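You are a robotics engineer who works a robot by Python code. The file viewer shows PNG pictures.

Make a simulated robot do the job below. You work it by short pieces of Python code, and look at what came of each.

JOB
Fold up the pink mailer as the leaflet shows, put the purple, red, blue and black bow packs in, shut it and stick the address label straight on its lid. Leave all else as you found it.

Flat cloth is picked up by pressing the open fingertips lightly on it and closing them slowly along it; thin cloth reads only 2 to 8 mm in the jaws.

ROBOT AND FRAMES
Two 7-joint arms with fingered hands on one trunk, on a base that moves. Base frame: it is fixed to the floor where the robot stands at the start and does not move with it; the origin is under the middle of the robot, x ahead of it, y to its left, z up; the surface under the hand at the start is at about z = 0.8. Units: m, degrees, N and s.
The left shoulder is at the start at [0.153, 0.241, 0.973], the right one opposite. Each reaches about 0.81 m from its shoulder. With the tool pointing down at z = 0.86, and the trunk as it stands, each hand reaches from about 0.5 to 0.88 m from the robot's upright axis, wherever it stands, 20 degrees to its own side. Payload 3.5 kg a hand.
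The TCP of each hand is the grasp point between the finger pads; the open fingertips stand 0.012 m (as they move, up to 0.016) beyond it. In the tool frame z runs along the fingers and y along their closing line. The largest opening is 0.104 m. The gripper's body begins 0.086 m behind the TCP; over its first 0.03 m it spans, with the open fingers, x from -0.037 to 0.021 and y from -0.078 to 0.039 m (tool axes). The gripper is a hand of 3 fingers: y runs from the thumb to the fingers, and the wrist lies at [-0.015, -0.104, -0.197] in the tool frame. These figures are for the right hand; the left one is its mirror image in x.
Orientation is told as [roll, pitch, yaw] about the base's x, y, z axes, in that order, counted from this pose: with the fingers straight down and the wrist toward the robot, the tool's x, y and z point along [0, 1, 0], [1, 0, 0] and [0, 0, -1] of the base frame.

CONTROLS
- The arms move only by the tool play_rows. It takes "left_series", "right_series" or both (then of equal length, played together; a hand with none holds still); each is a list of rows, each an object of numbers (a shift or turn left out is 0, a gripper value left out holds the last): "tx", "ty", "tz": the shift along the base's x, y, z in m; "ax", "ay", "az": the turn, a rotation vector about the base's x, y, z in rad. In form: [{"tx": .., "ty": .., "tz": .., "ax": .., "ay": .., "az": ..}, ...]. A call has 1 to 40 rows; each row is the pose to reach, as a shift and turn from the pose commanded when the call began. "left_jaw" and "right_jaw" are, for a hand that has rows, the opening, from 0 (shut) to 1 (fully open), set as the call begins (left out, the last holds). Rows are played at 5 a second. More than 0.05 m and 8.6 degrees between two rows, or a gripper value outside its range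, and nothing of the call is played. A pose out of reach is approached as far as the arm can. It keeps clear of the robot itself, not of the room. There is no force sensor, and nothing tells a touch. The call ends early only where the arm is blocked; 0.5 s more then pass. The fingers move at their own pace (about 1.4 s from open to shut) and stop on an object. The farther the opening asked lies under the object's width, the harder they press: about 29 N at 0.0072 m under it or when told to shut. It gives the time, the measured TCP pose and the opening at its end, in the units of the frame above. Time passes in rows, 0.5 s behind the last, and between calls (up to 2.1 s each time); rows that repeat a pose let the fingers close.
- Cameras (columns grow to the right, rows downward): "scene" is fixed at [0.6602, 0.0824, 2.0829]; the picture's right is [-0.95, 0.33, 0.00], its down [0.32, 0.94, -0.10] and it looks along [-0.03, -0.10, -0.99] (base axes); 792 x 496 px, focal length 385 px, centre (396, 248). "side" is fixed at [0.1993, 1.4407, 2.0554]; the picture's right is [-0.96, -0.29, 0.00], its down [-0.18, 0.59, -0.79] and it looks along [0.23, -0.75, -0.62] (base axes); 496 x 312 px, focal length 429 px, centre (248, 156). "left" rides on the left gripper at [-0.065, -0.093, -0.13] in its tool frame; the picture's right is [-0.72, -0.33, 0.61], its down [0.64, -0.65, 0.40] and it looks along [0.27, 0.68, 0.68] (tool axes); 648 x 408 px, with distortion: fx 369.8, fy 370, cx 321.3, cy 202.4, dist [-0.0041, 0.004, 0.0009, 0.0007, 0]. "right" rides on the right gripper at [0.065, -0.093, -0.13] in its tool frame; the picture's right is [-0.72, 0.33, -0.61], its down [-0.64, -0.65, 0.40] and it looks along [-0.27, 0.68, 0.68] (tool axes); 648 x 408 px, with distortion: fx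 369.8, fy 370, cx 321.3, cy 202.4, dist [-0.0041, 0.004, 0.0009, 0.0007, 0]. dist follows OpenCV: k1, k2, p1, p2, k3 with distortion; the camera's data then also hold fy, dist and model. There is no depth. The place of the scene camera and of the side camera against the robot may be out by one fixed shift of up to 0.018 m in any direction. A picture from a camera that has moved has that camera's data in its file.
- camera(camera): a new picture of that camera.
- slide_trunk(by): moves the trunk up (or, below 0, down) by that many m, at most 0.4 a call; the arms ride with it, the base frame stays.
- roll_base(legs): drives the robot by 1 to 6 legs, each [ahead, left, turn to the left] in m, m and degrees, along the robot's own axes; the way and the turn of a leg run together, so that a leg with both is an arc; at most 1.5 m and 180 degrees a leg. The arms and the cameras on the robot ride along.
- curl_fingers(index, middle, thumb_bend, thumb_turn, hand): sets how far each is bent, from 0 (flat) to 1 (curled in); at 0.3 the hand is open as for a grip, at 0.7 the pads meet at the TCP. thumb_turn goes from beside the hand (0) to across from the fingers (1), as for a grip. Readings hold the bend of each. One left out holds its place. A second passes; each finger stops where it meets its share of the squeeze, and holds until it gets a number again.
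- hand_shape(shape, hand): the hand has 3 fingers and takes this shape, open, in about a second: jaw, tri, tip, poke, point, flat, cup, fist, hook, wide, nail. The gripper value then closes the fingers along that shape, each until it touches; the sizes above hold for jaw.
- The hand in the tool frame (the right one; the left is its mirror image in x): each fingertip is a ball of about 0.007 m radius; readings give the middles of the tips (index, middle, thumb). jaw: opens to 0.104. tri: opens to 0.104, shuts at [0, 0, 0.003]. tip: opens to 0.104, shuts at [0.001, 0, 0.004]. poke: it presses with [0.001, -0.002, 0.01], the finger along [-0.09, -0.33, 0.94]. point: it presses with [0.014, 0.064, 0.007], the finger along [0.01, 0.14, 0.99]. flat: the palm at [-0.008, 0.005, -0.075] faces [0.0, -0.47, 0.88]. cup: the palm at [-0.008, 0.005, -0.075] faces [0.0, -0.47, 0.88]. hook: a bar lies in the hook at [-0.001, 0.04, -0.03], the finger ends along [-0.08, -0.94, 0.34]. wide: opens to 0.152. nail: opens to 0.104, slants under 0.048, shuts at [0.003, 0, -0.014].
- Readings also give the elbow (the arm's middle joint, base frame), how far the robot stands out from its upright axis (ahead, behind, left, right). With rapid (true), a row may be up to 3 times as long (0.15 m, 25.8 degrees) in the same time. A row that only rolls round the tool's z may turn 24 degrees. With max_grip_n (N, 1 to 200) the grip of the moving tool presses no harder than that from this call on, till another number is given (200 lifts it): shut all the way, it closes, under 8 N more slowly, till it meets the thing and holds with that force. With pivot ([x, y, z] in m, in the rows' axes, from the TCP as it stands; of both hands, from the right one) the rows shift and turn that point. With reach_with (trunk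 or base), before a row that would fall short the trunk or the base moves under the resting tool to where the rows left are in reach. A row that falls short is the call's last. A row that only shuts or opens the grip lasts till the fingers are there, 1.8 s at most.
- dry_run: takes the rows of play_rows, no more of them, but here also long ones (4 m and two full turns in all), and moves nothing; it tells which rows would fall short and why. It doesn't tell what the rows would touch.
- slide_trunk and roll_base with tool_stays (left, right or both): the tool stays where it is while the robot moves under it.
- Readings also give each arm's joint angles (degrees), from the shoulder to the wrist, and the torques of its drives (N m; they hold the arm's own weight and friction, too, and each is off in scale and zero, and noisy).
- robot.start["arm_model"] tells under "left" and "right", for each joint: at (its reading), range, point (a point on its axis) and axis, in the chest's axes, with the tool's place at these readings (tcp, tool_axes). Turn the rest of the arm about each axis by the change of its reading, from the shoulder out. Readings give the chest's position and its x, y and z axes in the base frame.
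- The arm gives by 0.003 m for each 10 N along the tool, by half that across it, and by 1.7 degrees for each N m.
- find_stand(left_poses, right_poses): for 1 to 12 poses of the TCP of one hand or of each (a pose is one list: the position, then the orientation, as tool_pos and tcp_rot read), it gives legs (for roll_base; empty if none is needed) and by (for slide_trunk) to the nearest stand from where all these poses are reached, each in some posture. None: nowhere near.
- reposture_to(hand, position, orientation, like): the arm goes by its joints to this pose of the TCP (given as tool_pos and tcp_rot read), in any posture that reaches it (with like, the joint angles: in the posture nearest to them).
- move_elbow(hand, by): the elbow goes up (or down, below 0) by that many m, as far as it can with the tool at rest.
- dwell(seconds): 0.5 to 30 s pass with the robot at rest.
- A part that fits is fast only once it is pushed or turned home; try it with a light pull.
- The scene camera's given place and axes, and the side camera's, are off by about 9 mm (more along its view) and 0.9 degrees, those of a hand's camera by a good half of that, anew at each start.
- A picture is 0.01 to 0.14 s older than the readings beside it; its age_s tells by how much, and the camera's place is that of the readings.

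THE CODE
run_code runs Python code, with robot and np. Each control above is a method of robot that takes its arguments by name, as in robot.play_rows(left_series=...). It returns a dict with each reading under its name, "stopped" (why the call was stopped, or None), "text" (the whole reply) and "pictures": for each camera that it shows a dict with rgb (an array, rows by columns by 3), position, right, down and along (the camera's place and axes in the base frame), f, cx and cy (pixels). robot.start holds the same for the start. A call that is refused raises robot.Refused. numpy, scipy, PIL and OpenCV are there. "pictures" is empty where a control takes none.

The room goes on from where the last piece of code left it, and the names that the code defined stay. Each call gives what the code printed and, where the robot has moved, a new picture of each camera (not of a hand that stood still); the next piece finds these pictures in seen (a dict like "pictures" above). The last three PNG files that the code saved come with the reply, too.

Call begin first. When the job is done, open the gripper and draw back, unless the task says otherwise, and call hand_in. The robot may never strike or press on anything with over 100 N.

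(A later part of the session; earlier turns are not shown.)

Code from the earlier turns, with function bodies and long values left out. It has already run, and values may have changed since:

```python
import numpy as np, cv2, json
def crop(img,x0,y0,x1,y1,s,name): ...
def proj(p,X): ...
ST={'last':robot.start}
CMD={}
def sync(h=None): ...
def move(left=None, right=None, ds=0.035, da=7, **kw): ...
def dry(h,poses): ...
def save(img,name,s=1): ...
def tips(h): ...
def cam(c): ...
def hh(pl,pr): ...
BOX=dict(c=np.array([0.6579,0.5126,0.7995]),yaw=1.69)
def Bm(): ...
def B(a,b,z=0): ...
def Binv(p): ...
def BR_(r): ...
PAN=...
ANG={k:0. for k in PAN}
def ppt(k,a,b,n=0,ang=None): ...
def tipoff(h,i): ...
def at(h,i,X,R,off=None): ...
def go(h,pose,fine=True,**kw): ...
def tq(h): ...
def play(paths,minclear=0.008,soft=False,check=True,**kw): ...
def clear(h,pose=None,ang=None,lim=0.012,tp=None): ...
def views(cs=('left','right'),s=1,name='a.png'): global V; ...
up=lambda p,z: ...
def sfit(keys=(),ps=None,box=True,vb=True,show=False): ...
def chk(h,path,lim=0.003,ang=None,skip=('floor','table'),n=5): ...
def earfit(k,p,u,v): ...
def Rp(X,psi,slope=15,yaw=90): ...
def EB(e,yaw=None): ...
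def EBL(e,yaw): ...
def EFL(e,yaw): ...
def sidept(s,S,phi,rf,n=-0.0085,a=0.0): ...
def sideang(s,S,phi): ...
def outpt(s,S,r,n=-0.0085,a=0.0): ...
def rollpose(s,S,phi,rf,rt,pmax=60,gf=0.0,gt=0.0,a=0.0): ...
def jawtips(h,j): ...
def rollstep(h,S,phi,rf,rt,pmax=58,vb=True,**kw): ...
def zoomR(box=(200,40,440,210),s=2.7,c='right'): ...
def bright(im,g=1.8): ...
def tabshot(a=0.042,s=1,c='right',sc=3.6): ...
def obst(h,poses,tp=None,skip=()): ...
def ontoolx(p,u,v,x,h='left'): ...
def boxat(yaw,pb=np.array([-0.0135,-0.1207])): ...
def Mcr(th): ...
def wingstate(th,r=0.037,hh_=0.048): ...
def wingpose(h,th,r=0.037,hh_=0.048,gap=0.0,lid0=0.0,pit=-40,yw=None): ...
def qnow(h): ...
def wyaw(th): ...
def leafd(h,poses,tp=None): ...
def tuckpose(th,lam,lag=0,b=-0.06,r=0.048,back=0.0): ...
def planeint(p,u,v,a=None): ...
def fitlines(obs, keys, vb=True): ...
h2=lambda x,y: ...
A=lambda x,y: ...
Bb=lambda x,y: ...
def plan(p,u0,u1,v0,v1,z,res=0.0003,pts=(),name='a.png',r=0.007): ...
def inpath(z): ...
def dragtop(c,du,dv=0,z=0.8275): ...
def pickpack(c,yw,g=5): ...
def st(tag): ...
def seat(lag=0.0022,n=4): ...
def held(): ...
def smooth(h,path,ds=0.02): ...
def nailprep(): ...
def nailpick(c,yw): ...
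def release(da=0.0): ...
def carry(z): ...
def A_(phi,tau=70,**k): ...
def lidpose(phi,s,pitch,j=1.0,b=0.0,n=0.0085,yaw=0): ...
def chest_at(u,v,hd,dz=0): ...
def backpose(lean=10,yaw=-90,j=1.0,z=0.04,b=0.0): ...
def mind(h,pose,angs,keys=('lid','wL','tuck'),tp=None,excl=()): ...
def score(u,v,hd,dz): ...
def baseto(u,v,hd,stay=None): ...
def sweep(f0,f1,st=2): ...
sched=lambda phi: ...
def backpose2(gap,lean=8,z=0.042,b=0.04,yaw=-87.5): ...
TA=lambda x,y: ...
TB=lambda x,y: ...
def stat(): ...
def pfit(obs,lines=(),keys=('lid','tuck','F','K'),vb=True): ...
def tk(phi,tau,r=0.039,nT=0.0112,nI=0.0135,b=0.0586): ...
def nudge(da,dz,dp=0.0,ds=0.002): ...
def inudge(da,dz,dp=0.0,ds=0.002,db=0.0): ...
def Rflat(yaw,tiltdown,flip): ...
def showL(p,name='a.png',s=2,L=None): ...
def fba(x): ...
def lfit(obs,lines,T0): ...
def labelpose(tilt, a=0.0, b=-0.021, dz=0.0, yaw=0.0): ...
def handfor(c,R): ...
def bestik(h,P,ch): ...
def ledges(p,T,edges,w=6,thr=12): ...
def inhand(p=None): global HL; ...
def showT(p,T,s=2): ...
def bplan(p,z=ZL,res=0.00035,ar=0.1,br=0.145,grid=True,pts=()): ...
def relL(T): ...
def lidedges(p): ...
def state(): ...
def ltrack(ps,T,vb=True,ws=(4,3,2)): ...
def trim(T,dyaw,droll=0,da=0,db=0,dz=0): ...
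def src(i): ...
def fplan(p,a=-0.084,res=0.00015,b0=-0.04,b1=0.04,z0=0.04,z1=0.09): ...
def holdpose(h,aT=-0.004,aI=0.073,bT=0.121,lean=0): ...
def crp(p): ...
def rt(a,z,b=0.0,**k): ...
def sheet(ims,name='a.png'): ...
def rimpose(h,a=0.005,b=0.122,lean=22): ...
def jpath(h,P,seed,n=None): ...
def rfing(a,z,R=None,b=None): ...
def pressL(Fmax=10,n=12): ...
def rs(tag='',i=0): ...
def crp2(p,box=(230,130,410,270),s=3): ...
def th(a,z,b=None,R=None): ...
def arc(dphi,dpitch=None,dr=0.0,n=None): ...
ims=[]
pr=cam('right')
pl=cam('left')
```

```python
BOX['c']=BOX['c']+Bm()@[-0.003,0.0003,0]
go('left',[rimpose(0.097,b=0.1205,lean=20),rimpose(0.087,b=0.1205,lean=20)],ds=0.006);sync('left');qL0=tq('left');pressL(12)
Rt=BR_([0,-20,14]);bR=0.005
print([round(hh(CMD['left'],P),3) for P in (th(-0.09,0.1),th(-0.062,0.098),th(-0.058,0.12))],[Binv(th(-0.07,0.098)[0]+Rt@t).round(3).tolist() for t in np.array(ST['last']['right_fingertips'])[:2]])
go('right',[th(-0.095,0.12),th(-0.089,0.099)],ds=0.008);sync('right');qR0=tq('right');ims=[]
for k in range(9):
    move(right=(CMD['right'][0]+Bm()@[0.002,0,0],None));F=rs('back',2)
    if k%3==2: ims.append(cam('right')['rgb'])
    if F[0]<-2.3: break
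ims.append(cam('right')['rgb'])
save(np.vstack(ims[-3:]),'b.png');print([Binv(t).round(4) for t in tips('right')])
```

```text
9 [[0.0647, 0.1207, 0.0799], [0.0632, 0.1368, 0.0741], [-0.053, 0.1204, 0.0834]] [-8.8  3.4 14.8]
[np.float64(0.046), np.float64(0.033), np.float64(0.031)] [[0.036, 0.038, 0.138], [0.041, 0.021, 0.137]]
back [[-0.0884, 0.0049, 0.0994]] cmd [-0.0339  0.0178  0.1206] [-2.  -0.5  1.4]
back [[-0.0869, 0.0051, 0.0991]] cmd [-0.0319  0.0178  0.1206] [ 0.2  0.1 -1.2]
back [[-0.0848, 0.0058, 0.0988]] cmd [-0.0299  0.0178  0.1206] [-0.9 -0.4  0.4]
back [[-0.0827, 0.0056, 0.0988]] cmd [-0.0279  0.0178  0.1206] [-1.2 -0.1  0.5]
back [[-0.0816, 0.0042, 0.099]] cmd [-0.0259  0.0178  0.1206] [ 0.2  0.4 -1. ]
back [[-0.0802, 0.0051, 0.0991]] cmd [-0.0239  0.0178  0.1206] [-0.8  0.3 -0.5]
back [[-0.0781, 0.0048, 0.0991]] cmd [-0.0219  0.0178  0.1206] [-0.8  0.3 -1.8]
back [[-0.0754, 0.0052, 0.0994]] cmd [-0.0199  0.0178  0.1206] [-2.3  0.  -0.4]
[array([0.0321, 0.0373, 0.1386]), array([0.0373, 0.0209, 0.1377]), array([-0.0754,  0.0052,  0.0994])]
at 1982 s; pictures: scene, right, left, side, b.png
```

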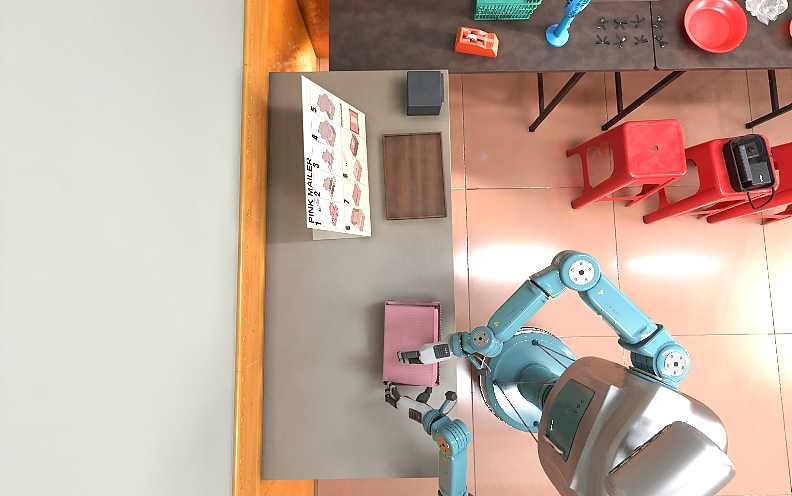

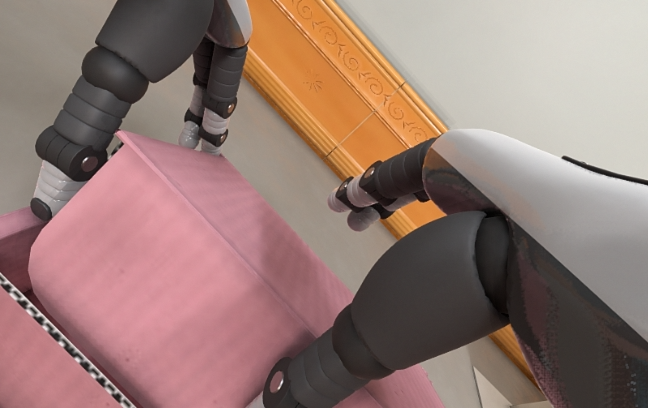

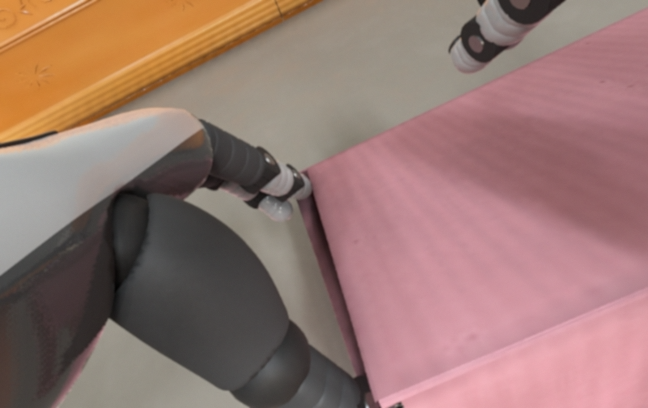

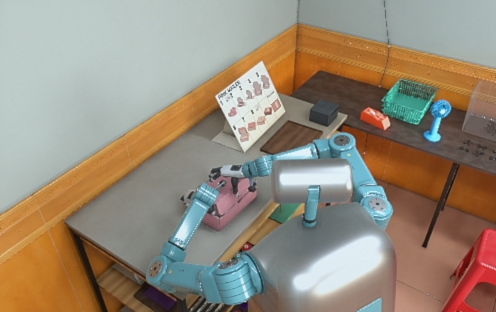

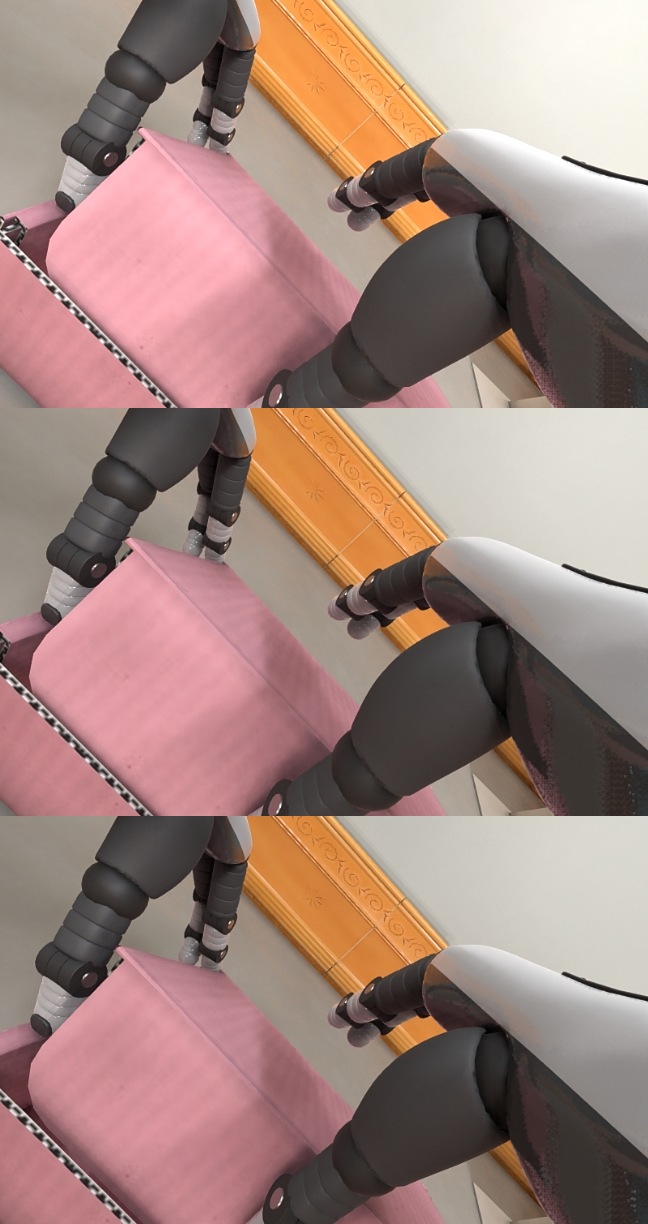

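```python
offT_=tipoff('right',2);ims=[]
move(right=(CMD['right'][0]+Bm()@[0.003,0,0],None));rs('back',2)
for k in range(3):
    pth=arc(3.5,dpitch=2,dr=-0.0008);play({'right':pth});rs('arc',2);ims.append(cam('right')['rgb'])
print(hh(CMD['left'],CMD['right']),[Binv(t).round(4) for t in tips('right')])
save(np.vstack(ims),'b.png');save(cam('left')['rgb'],'c.png')
```

```text
back [[-0.0696, 0.0046, 0.098]] cmd [-0.0169  0.0178  0.1206] [-3.9 -0.9  0.7]
arc [[-0.0684, 0.0053, 0.1094]] cmd [-0.0134  0.0178  0.128 ] [-1.8 -0.3 -1.5]
arc [[-0.0644, 0.0056, 0.1193]] cmd [-0.0095  0.0178  0.1352] [-2.6 -0.1 -1.3]
arc [[-0.0576, 0.0051, 0.1265]] cmd [-0.0052  0.0178  0.1421] [-2.7 -0.1 -1.4]
0.028689970697901714 [array([0.048 , 0.0362, 0.1537]), array([0.053 , 0.0198, 0.1523]), array([-0.0576,  0.0051,  0.1265])]
at 1988 s; pictures: scene, right, side, b.png, c.png
```

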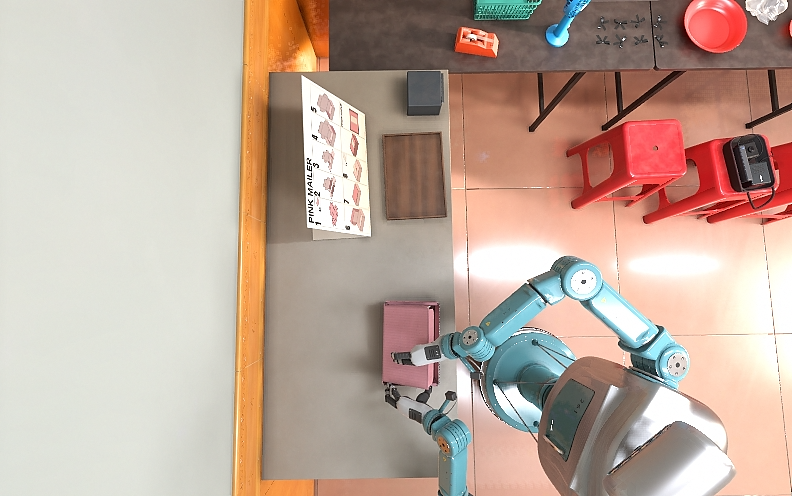

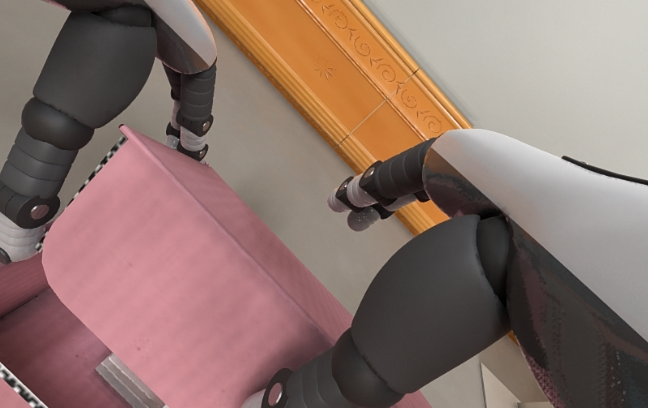

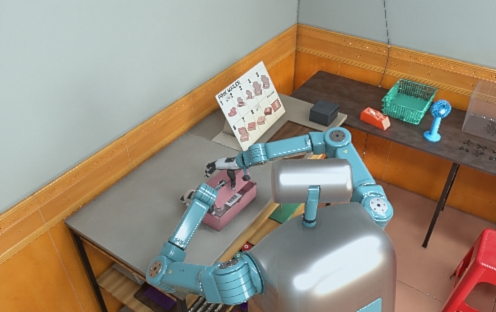

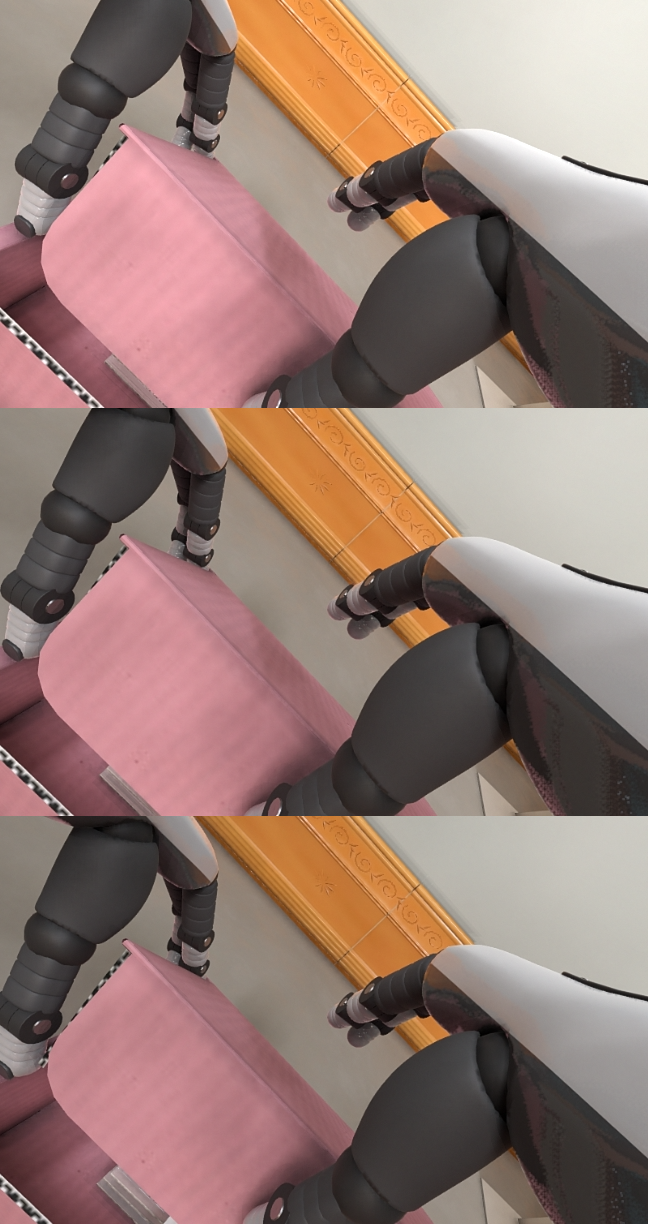

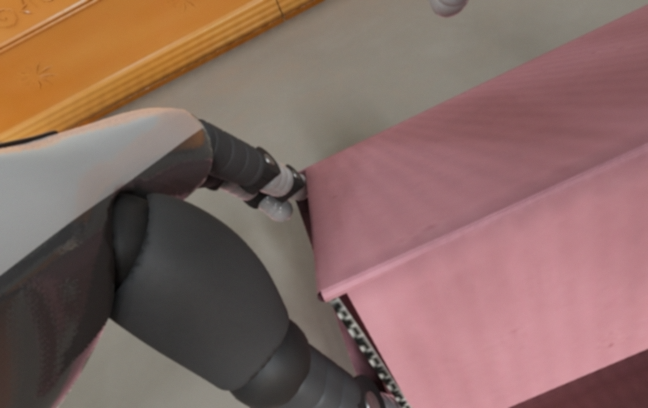

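```python
move(right=(CMD['right'][0]+Bm()@[-0.03,0,0.008],None),ds=0.004);move(right=(CMD['right'][0]+Bm()@[-0.03,0,0.0],None),ds=0.008);sync('right')
ANG.update(lid=180-85.5-34,tuck=80)
sfit(['lid','tuck'],box=False);views()
p=cam('side');c=proj(p,B(0,0,0.05))[0].astype(int);crop(p['rgb'],c[0]-45,c[1]-40,c[0]+45,c[1]+40,10,'b.png')
```

```text
fit [0.5551 0.4557 0.8015] -1.42 {'lid': np.float64(63.6), 'tuck': np.float64(82.7)}
at 1996 s; pictures: scene, right, side, a.png, b.png
```

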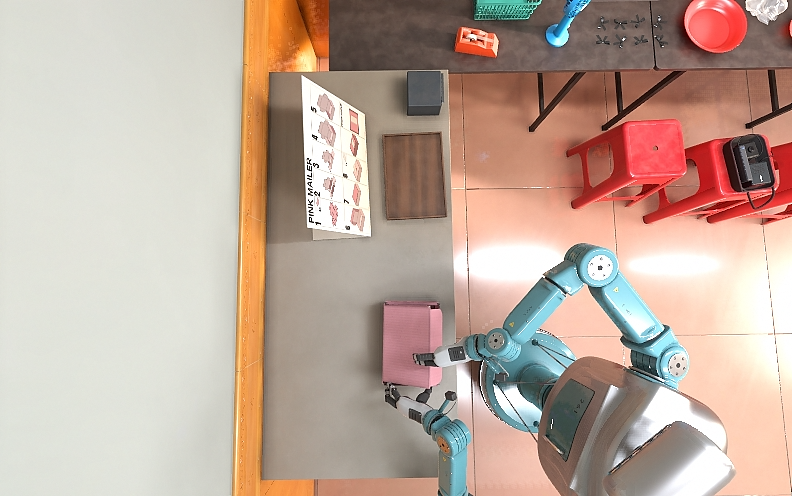

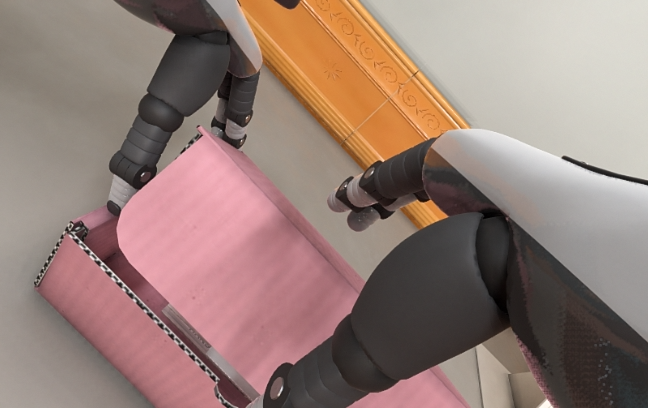

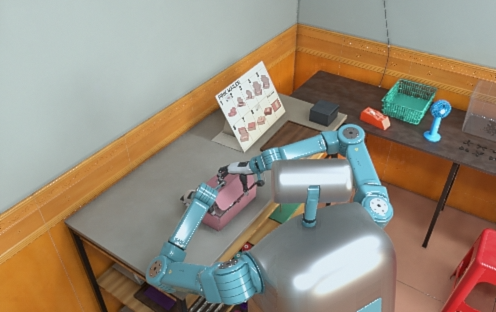

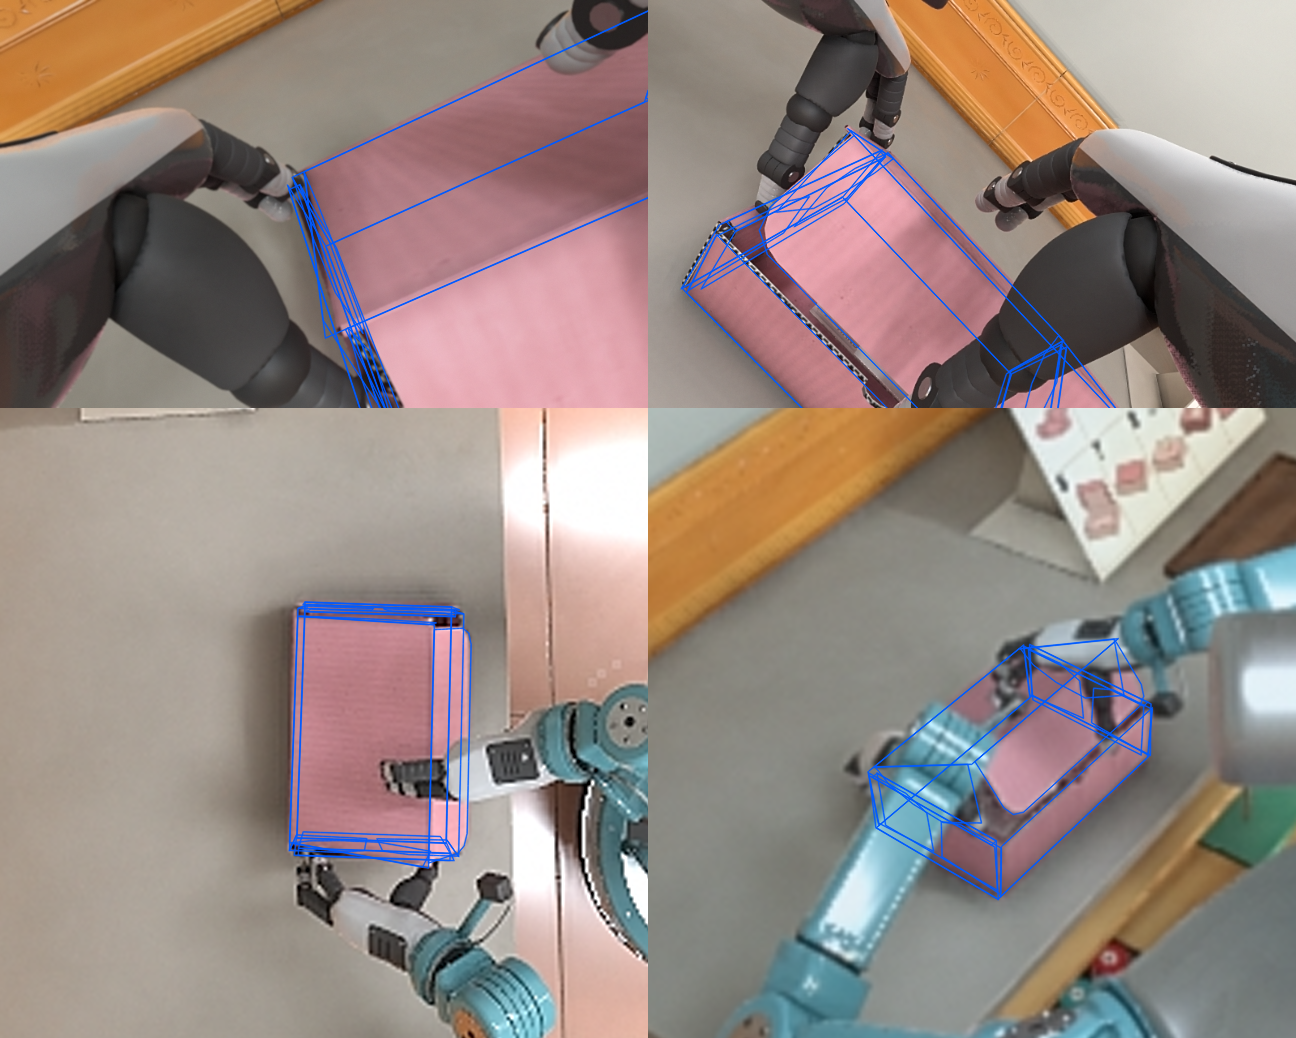

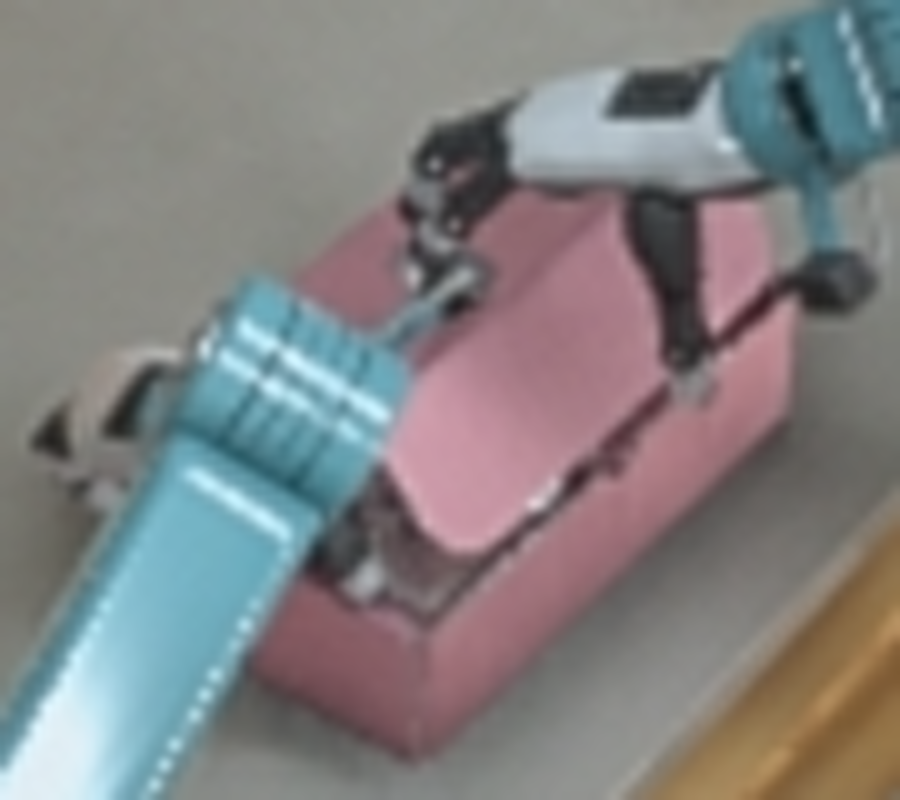

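```python
print(Binv(cam('left')['position']) if False else Binv(CMD['left'][0]+CMD['left'][1]@np.array([-0.065,-0.093,-0.13])))
print(PAN['wL'],PAN['tuck'],PAN['lid'])
```

```text
[-0.0853  0.1019  0.2188]
('lid', (0, 0.1125), (1, 0), [(0.154, 0.1125), (0.162, 0.133), (0.185, 0.156), (0.218, 0.177), (0.277, 0.177), (0.3, 0.1125)]) ('lid', (0.306, 0), (0, -1), [(0.306, -0.108), (0.358, -0.108), (0.369, -0.103), (0.374, -0.092), (0.374, 0.092), (0.369, 0.103), (0.358, 0.108), (0.306, 0.108)]) ('K', (0.1515, 0), (0, -1), [(0.1515, -0.1125), (0.306, -0.1125), (0.306, 0.1125), (0.1515, 0.1125)])
at 1996 s; pictures: none, as the robot has not moved
```

```python
def lclr(P,phis=(35,45,55,65,75,90,110,130),tau=82):
    return [(ph,[s for s in clear('left',P,A_(ph,tau),0.012) if s.split('-')[0] in('lid','tuck','wL')]) for ph in phis]
print(lclr(CMD['left']))
for ln in (30,40):
    P=rimpose(0.083,b=0.1225,lean=ln);print(ln,lclr(P),clear('left',P,None,0.004),dry('left',[P]).split('\n')[0][:80])
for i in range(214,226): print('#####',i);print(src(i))
```

```text
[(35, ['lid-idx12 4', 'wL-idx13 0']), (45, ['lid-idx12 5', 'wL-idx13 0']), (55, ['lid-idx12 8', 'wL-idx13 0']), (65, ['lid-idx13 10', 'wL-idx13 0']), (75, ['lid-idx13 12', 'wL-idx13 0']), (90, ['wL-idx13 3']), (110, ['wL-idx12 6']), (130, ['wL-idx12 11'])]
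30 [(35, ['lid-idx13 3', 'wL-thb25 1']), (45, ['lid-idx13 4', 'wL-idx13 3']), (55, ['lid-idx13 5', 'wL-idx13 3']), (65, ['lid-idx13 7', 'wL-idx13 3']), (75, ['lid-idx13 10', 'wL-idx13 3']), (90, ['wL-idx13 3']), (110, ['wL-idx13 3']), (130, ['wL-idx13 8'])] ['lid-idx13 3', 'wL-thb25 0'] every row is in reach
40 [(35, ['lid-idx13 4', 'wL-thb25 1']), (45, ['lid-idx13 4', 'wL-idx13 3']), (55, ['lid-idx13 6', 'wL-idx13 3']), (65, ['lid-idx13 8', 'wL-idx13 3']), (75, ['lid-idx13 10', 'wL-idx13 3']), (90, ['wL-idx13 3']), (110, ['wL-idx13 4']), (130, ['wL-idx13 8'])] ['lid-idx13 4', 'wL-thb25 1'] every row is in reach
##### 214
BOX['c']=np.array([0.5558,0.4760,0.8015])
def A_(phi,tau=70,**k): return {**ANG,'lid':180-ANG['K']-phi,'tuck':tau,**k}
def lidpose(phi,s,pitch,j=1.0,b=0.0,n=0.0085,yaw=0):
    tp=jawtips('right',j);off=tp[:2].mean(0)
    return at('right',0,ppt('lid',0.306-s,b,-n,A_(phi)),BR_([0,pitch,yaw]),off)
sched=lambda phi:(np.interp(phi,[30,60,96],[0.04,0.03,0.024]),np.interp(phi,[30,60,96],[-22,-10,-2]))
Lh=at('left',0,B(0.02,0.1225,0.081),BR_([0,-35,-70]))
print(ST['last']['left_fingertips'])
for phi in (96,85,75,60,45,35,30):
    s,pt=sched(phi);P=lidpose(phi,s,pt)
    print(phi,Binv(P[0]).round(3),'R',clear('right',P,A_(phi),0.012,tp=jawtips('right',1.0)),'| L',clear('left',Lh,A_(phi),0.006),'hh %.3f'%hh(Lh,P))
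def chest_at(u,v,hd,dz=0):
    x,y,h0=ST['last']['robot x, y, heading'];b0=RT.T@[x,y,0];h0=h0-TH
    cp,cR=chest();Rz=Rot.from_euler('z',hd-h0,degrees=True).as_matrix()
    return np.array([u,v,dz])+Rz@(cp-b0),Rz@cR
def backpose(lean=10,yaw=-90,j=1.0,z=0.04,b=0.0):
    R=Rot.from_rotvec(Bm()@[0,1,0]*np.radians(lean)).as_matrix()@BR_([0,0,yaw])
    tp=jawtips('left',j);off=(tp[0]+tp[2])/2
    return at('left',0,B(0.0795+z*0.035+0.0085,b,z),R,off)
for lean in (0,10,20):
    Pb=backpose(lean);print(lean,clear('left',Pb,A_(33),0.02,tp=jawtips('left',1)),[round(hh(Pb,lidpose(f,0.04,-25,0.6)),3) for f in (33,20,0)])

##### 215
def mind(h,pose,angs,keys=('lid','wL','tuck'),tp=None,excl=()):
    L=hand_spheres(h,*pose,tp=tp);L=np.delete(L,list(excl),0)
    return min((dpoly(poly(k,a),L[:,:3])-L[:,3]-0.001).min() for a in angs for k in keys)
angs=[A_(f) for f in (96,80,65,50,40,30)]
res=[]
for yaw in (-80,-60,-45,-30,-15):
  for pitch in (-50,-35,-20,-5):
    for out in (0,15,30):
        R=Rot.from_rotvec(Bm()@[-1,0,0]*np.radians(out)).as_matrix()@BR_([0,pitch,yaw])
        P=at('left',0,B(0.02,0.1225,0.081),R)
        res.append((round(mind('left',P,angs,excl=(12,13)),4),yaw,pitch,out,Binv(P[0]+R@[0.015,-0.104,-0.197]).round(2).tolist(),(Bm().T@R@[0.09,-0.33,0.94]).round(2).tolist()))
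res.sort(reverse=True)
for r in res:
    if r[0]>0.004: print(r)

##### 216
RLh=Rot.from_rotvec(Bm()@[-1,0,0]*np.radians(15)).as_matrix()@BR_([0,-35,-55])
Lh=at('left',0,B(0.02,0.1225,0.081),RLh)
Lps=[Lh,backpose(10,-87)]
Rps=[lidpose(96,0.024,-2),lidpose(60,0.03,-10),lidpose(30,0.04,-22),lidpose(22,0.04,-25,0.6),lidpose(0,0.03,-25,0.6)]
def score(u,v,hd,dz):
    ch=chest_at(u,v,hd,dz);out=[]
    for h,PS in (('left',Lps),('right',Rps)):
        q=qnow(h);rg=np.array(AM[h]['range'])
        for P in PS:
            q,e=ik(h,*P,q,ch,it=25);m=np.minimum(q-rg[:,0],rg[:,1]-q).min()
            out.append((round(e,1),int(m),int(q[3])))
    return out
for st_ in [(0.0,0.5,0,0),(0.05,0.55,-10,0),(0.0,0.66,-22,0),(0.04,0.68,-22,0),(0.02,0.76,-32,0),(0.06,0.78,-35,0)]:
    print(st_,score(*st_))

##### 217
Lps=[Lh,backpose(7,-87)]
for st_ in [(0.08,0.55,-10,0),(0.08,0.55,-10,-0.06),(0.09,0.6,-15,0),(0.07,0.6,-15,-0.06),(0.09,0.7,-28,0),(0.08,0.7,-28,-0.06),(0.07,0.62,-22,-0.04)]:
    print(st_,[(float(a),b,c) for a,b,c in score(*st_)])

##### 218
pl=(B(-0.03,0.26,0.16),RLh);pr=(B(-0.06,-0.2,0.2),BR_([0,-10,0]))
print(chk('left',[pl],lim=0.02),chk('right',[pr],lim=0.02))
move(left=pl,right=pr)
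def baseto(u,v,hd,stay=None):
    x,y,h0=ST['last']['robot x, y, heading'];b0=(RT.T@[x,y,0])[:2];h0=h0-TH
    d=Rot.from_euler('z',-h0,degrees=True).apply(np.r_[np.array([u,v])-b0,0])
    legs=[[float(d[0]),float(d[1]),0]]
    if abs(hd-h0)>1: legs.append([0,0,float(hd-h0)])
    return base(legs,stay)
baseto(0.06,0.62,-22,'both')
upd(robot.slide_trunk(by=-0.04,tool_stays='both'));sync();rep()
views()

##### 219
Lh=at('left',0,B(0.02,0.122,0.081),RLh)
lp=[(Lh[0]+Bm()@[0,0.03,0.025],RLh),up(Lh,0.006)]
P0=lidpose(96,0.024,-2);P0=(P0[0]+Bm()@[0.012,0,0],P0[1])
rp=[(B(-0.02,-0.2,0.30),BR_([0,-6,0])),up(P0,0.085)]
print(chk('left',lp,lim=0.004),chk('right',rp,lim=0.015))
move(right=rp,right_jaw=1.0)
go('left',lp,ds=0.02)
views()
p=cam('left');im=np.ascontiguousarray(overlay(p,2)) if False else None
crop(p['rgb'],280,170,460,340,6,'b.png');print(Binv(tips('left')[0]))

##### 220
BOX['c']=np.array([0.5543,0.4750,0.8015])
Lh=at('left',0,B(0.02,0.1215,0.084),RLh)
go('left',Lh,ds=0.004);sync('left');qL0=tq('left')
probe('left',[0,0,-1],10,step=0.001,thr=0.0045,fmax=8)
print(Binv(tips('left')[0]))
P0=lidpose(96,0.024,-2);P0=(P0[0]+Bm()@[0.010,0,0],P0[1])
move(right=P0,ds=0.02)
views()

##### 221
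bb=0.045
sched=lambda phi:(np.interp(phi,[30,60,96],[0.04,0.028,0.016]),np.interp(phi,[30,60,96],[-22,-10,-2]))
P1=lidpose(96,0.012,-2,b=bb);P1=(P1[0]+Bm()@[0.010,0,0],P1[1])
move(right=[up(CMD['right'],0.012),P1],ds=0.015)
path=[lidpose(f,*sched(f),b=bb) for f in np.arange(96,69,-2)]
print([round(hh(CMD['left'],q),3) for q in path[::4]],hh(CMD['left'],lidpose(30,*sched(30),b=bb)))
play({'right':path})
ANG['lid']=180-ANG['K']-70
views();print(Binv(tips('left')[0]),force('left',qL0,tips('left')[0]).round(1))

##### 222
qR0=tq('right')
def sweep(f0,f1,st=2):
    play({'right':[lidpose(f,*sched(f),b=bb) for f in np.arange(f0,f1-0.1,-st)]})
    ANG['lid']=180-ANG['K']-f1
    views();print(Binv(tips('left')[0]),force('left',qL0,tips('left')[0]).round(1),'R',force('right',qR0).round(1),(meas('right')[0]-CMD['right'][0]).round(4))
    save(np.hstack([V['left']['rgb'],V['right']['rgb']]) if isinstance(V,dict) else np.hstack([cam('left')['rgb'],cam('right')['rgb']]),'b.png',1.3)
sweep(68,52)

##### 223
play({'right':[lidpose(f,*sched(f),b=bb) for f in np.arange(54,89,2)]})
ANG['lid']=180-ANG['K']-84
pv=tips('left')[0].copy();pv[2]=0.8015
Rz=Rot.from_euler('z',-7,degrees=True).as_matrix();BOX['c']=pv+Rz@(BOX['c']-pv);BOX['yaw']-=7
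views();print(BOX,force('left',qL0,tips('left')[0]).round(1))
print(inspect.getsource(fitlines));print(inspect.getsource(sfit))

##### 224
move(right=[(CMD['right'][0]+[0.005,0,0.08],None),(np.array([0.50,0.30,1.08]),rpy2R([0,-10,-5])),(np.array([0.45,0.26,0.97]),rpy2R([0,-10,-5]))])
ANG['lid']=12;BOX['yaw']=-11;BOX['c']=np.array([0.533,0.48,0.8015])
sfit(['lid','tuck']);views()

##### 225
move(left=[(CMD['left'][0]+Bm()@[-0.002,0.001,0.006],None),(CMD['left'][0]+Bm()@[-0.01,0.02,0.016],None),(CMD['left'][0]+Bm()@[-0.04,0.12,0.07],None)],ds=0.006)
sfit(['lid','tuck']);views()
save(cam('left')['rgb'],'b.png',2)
at 1998 s; pictures: scene, side
```

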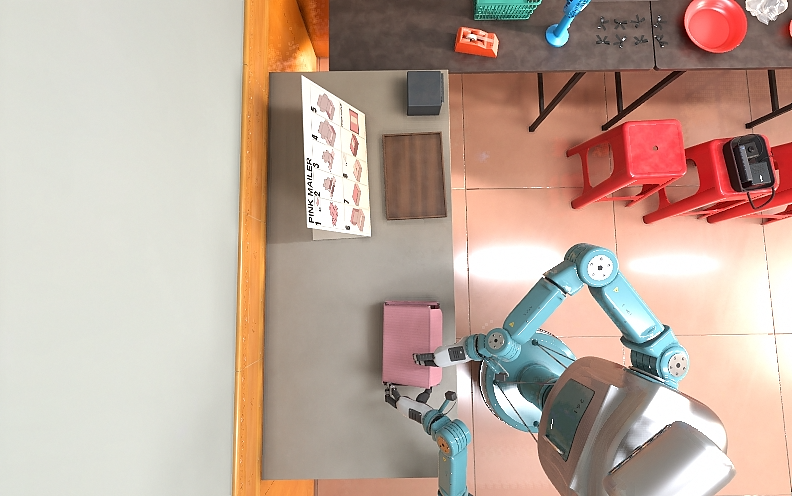

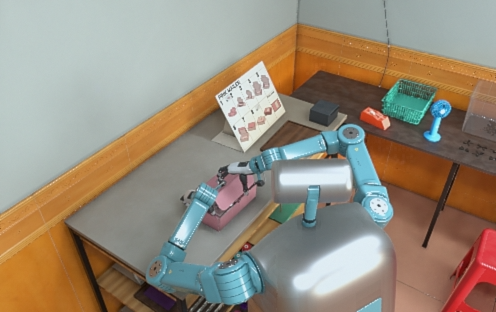

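```python
ANG.update(lid=180-85.5-31,tuck=83)
Rt=BR_([0,-14,14]);bR=0.008
def tkp(n,d=0.036,ang=None): return at('right',2,ppt('tuck',0.306+d,bR,-n,ang),Rt)
print(Binv(ppt('tuck',0.342,bR,-0.008)).round(4),chk('right',[tkp(0.03),tkp(0.013)],lim=0.004))
go('right',[tkp(0.03),tkp(0.013)],ds=0.008);sync('right');qR0=tq('right');ims=[]
dn=tkp(0)[0]-tkp(1)[0]
for k in range(7):
    move(right=(CMD['right'][0]+dn*0.002,None));F=rs('in',2)
    if np.linalg.norm(F)>3.2: break
ims.append(cam('right')['rgb'])
offT_=tipoff('right',2)
for k in range(2):
    pth=arc(5,dpitch=3,dr=-0.001);play({'right':pth});rs('arc',2);ims.append(cam('right')['rgb'])
print(hh(CMD['left'],CMD['right']),[Binv(t).round(4) for t in tips('right')])
save(np.vstack(ims),'b.png')
```

```text
right contacts {} | every row is in reach
[-0.0758  0.008   0.1279] True
in [[-0.0791, 0.0085, 0.1288]] cmd [-0.0231  0.0232  0.1463] [-1.3 -0.5  1.7]
in [[-0.078, 0.0089, 0.1285]] cmd [-0.0215  0.0232  0.145 ] [-0.4 -0.7  1.4]
in [[-0.0759, 0.0105, 0.1261]] cmd [-0.0199  0.0232  0.1438] [-1.2 -0.7  1.6]
in [[-0.0748, 0.0086, 0.1253]] cmd [-0.0183  0.0232  0.1426] [-0.9 -0.3  1.2]
in [[-0.0752, 0.0079, 0.1258]] cmd [-0.0168  0.0232  0.1413] [-1.5 -0.8  1.6]
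in [[-0.0743, 0.0084, 0.1242]] cmd [-0.0152  0.0232  0.1401] [-1.8 -0.3  1. ]
in [[-0.0744, 0.0072, 0.1227]] cmd [-0.0136  0.0232  0.1389] [-0.7 -0.5  1.3]
arc [[-0.0657, 0.0093, 0.1349]] cmd [-0.0069  0.0232  0.1489] [-1.8 -0.6 -0.7]
arc [[-0.0575, 0.0089, 0.1488]] cmd [0.0008 0.0232 0.1583] [-2.1 -0.3 -0.2]
0.028852796543731362 [array([0.0542, 0.0424, 0.164 ]), array([0.0591, 0.0259, 0.1625]), array([-0.0575,  0.0089,  0.1488])]
at 2010 s; pictures: scene, right, side, b.png
```

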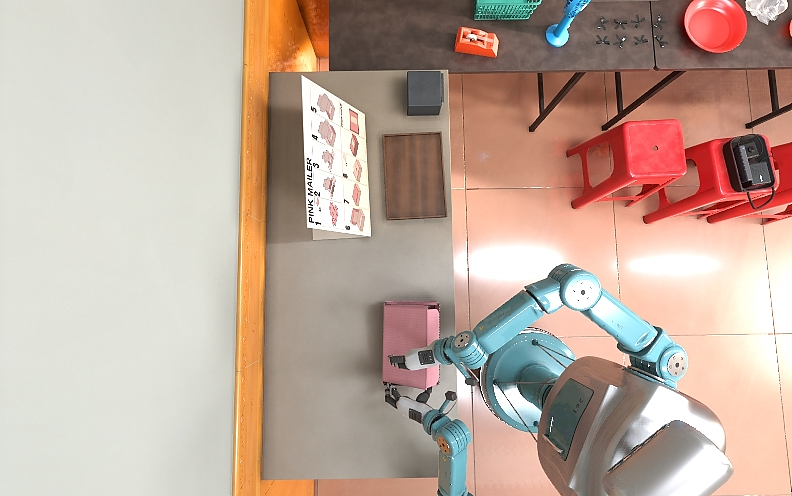

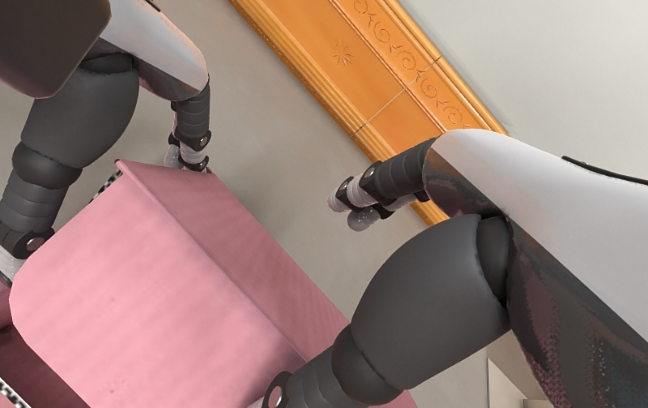

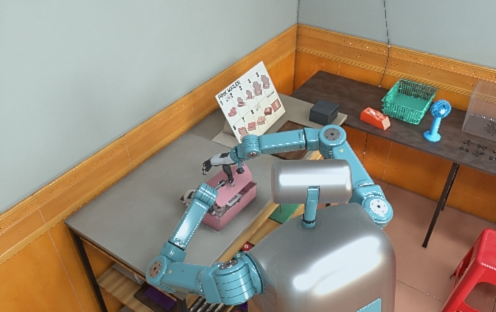

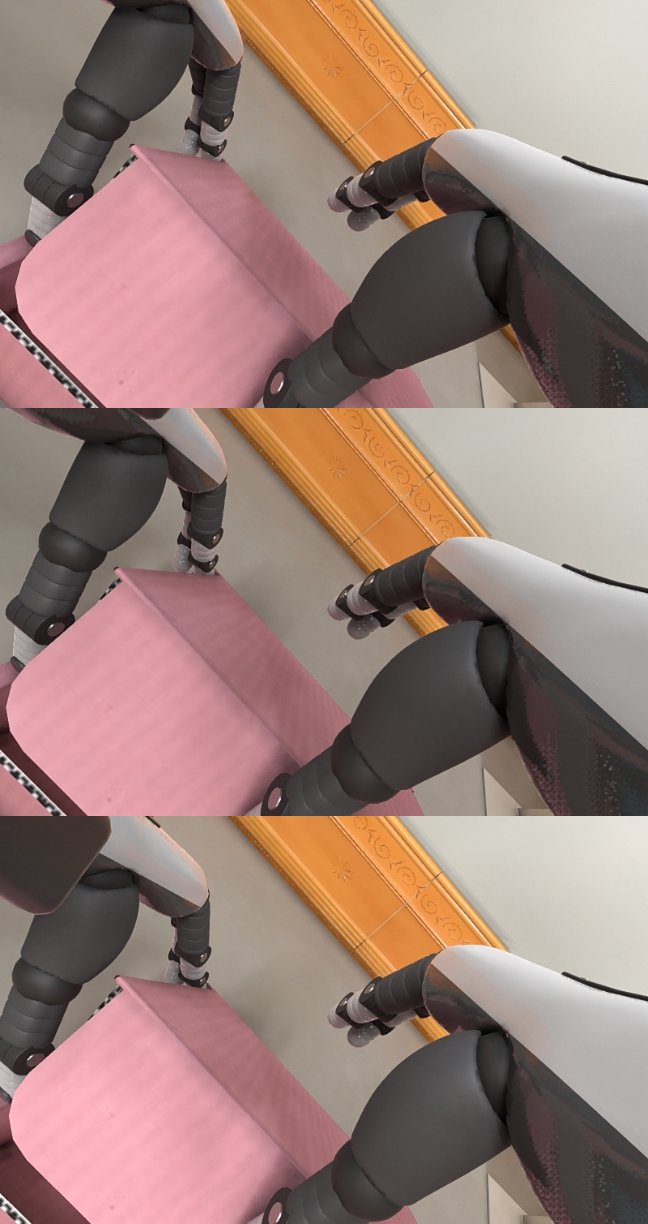

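```python
ims=[]
for k in range(3):
    pth=arc(5,dpitch=3,dr=-0.0015);print(round(hh(CMD['left'],pth[-1]),3),end=' ');play({'right':pth});rs('arc',2);ims.append(cam('right')['rgb'])
print(hh(CMD['left'],CMD['right']),[Binv(t).round(4) for t in tips('right')])
save(np.vstack(ims),'b.png')
p=cam('side');c=proj(p,B(0,0,0.05))[0].astype(int);crop(p['rgb'],c[0]-45,c[1]-40,c[0]+45,c[1]+40,10,'c.png')
```

```text
0.035 arc [[-0.0485, 0.0109, 0.1594]] cmd [0.0097 0.0232 0.1666] [-2.4 -1.2  0.5]
0.044 arc [[-0.0402, 0.0105, 0.1702]] cmd [0.0194 0.0232 0.1741] [-2.6 -0.3  0.6]
0.055 arc [[-0.0301, 0.0098, 0.1793]] cmd [0.0297 0.0232 0.1805] [-2.3  0.4 -0.6]
0.0549496817815409 [array([0.0828, 0.0426, 0.1764]), array([0.0875, 0.0262, 0.1741]), array([-0.0301,  0.0098,  0.1793])]
at 2016 s; pictures: scene, right, side, b.png, c.png
```

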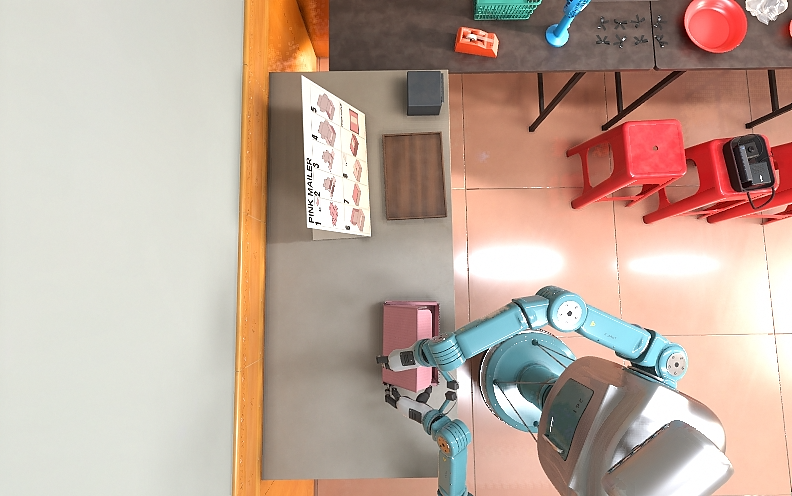

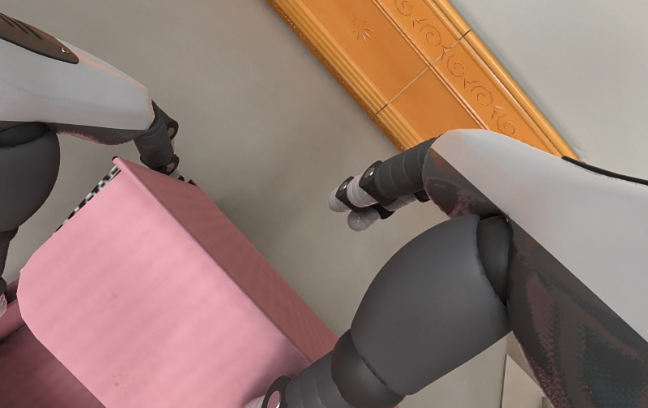

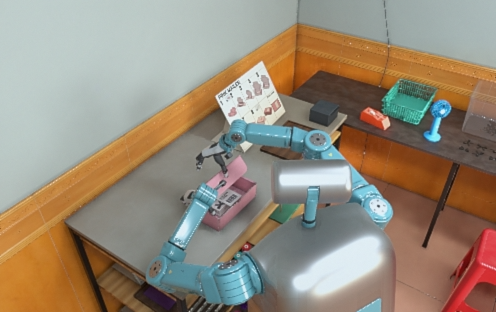

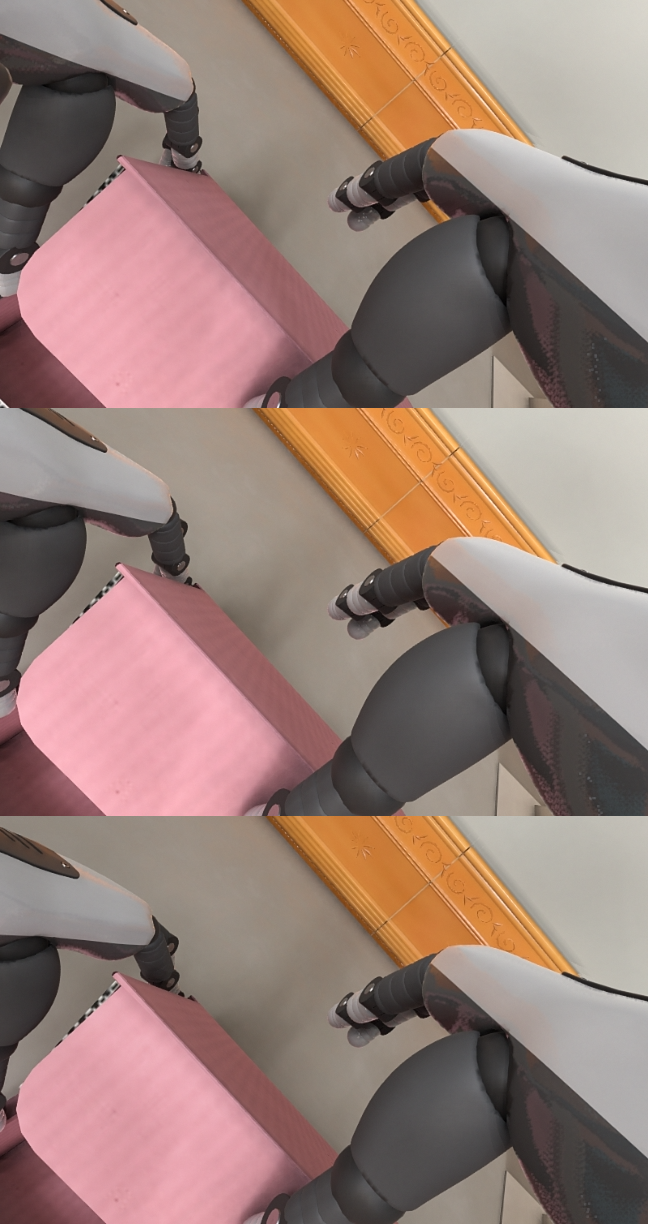

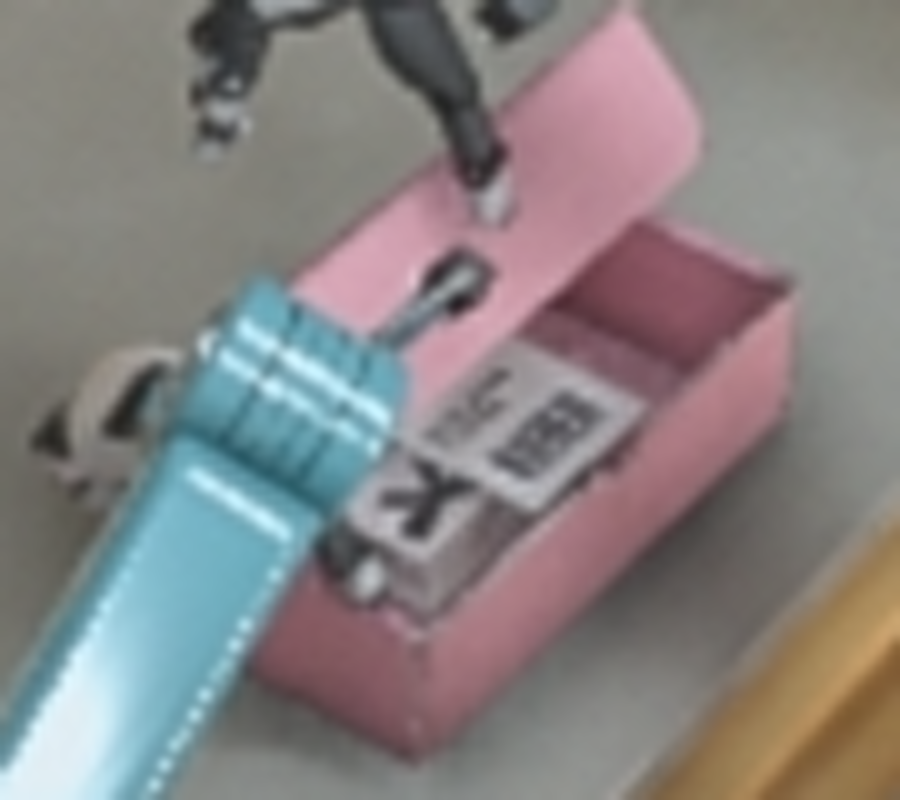

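```python
ims=[]
pth=arc(45,dpitch=12,dr=-0.006,n=30);print(dry('right',pth[2::3]).split('\n')[0][:200],[round(hh(CMD['left'],q),3) for q in pth[::5]])
for k in range(3):
    play({'right':pth[k*7:k*7+7]});rs('arc',2);ims.append(cam('right')['rgb'])
print(hh(CMD['left'],CMD['right']),[Binv(t).round(4) for t in tips('right')])
save(np.vstack(ims),'b.png')
ANG.update(lid=180-85.5-83,tuck=92);views()
```

```text
right hand would fall short: row 4, 5, 6, 7, 8, 9, 10 (row 4: the arm is stretched; short by 0.013 m and 1.0 degrees; no clear posture reaches the last pose from here; it does with the base 0.2 m ahea [np.float64(0.058), np.float64(0.076), np.float64(0.094), np.float64(0.112), np.float64(0.128), np.float64(0.137)]
arc [[-0.0073, 0.0099, 0.2004]] cmd [0.0523 0.0232 0.1958] [-1.8  0.5  0.5]
['right hand out of reach, approached as far as the arm can: row 3 (row 3: the arm is stretched; short by 0.005 m and 0.0 degrees)']
left pos [0.5651 0.5794 0.8829] rpy [-20.4   1.2   2.1] gap 0.0948 err [ 0.001  -0.0008  0.0073] aerr [-0.6  1.   0. ] 
   q [64.8, 28.0, -48.1, 109.7, 26.4, -96.3, 85.1] elb [0.4268 0.9086 0.9438] bend [0.28, 0.3, 0.38, 0.96]
right pos [0.6133 0.4766 1.0016] rpy [ 4.5  4.3 11.9] gap 0.0947 err [0. 0. 0.] aerr [0. 0. 0.] 
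   q [114.2, -14.8, -91.0, 14.2, 104.8, -67.8, -6.9] elb [0.2563 0.4364 1.1511] bend [0.3, 0.3, 0.38, 0.97]
Traceback (most recent call last):
  File "code350", line 4, in <module>
    play({'right':pth[k*7:k*7+7]});rs('arc',2);ims.append(cam('right')['rgb'])
    ~~~~^^^^^^^^^^^^^^^^^^^^^^^^^^
  File "code27", line 17, in play
    rep();raise Stop(str(r['stopped'])+str(short))
          ^^^^^^^^^^^^^^^^^^^^^^^^^^^^^^^^^^^^^^^^
Stop: None['right hand out of reach, approached as far as the arm can: row 3 (row 3: the arm is stretched; short by 0.005 m and 0.0 degrees)']
at 2021 s; pictures: scene, right, side
```

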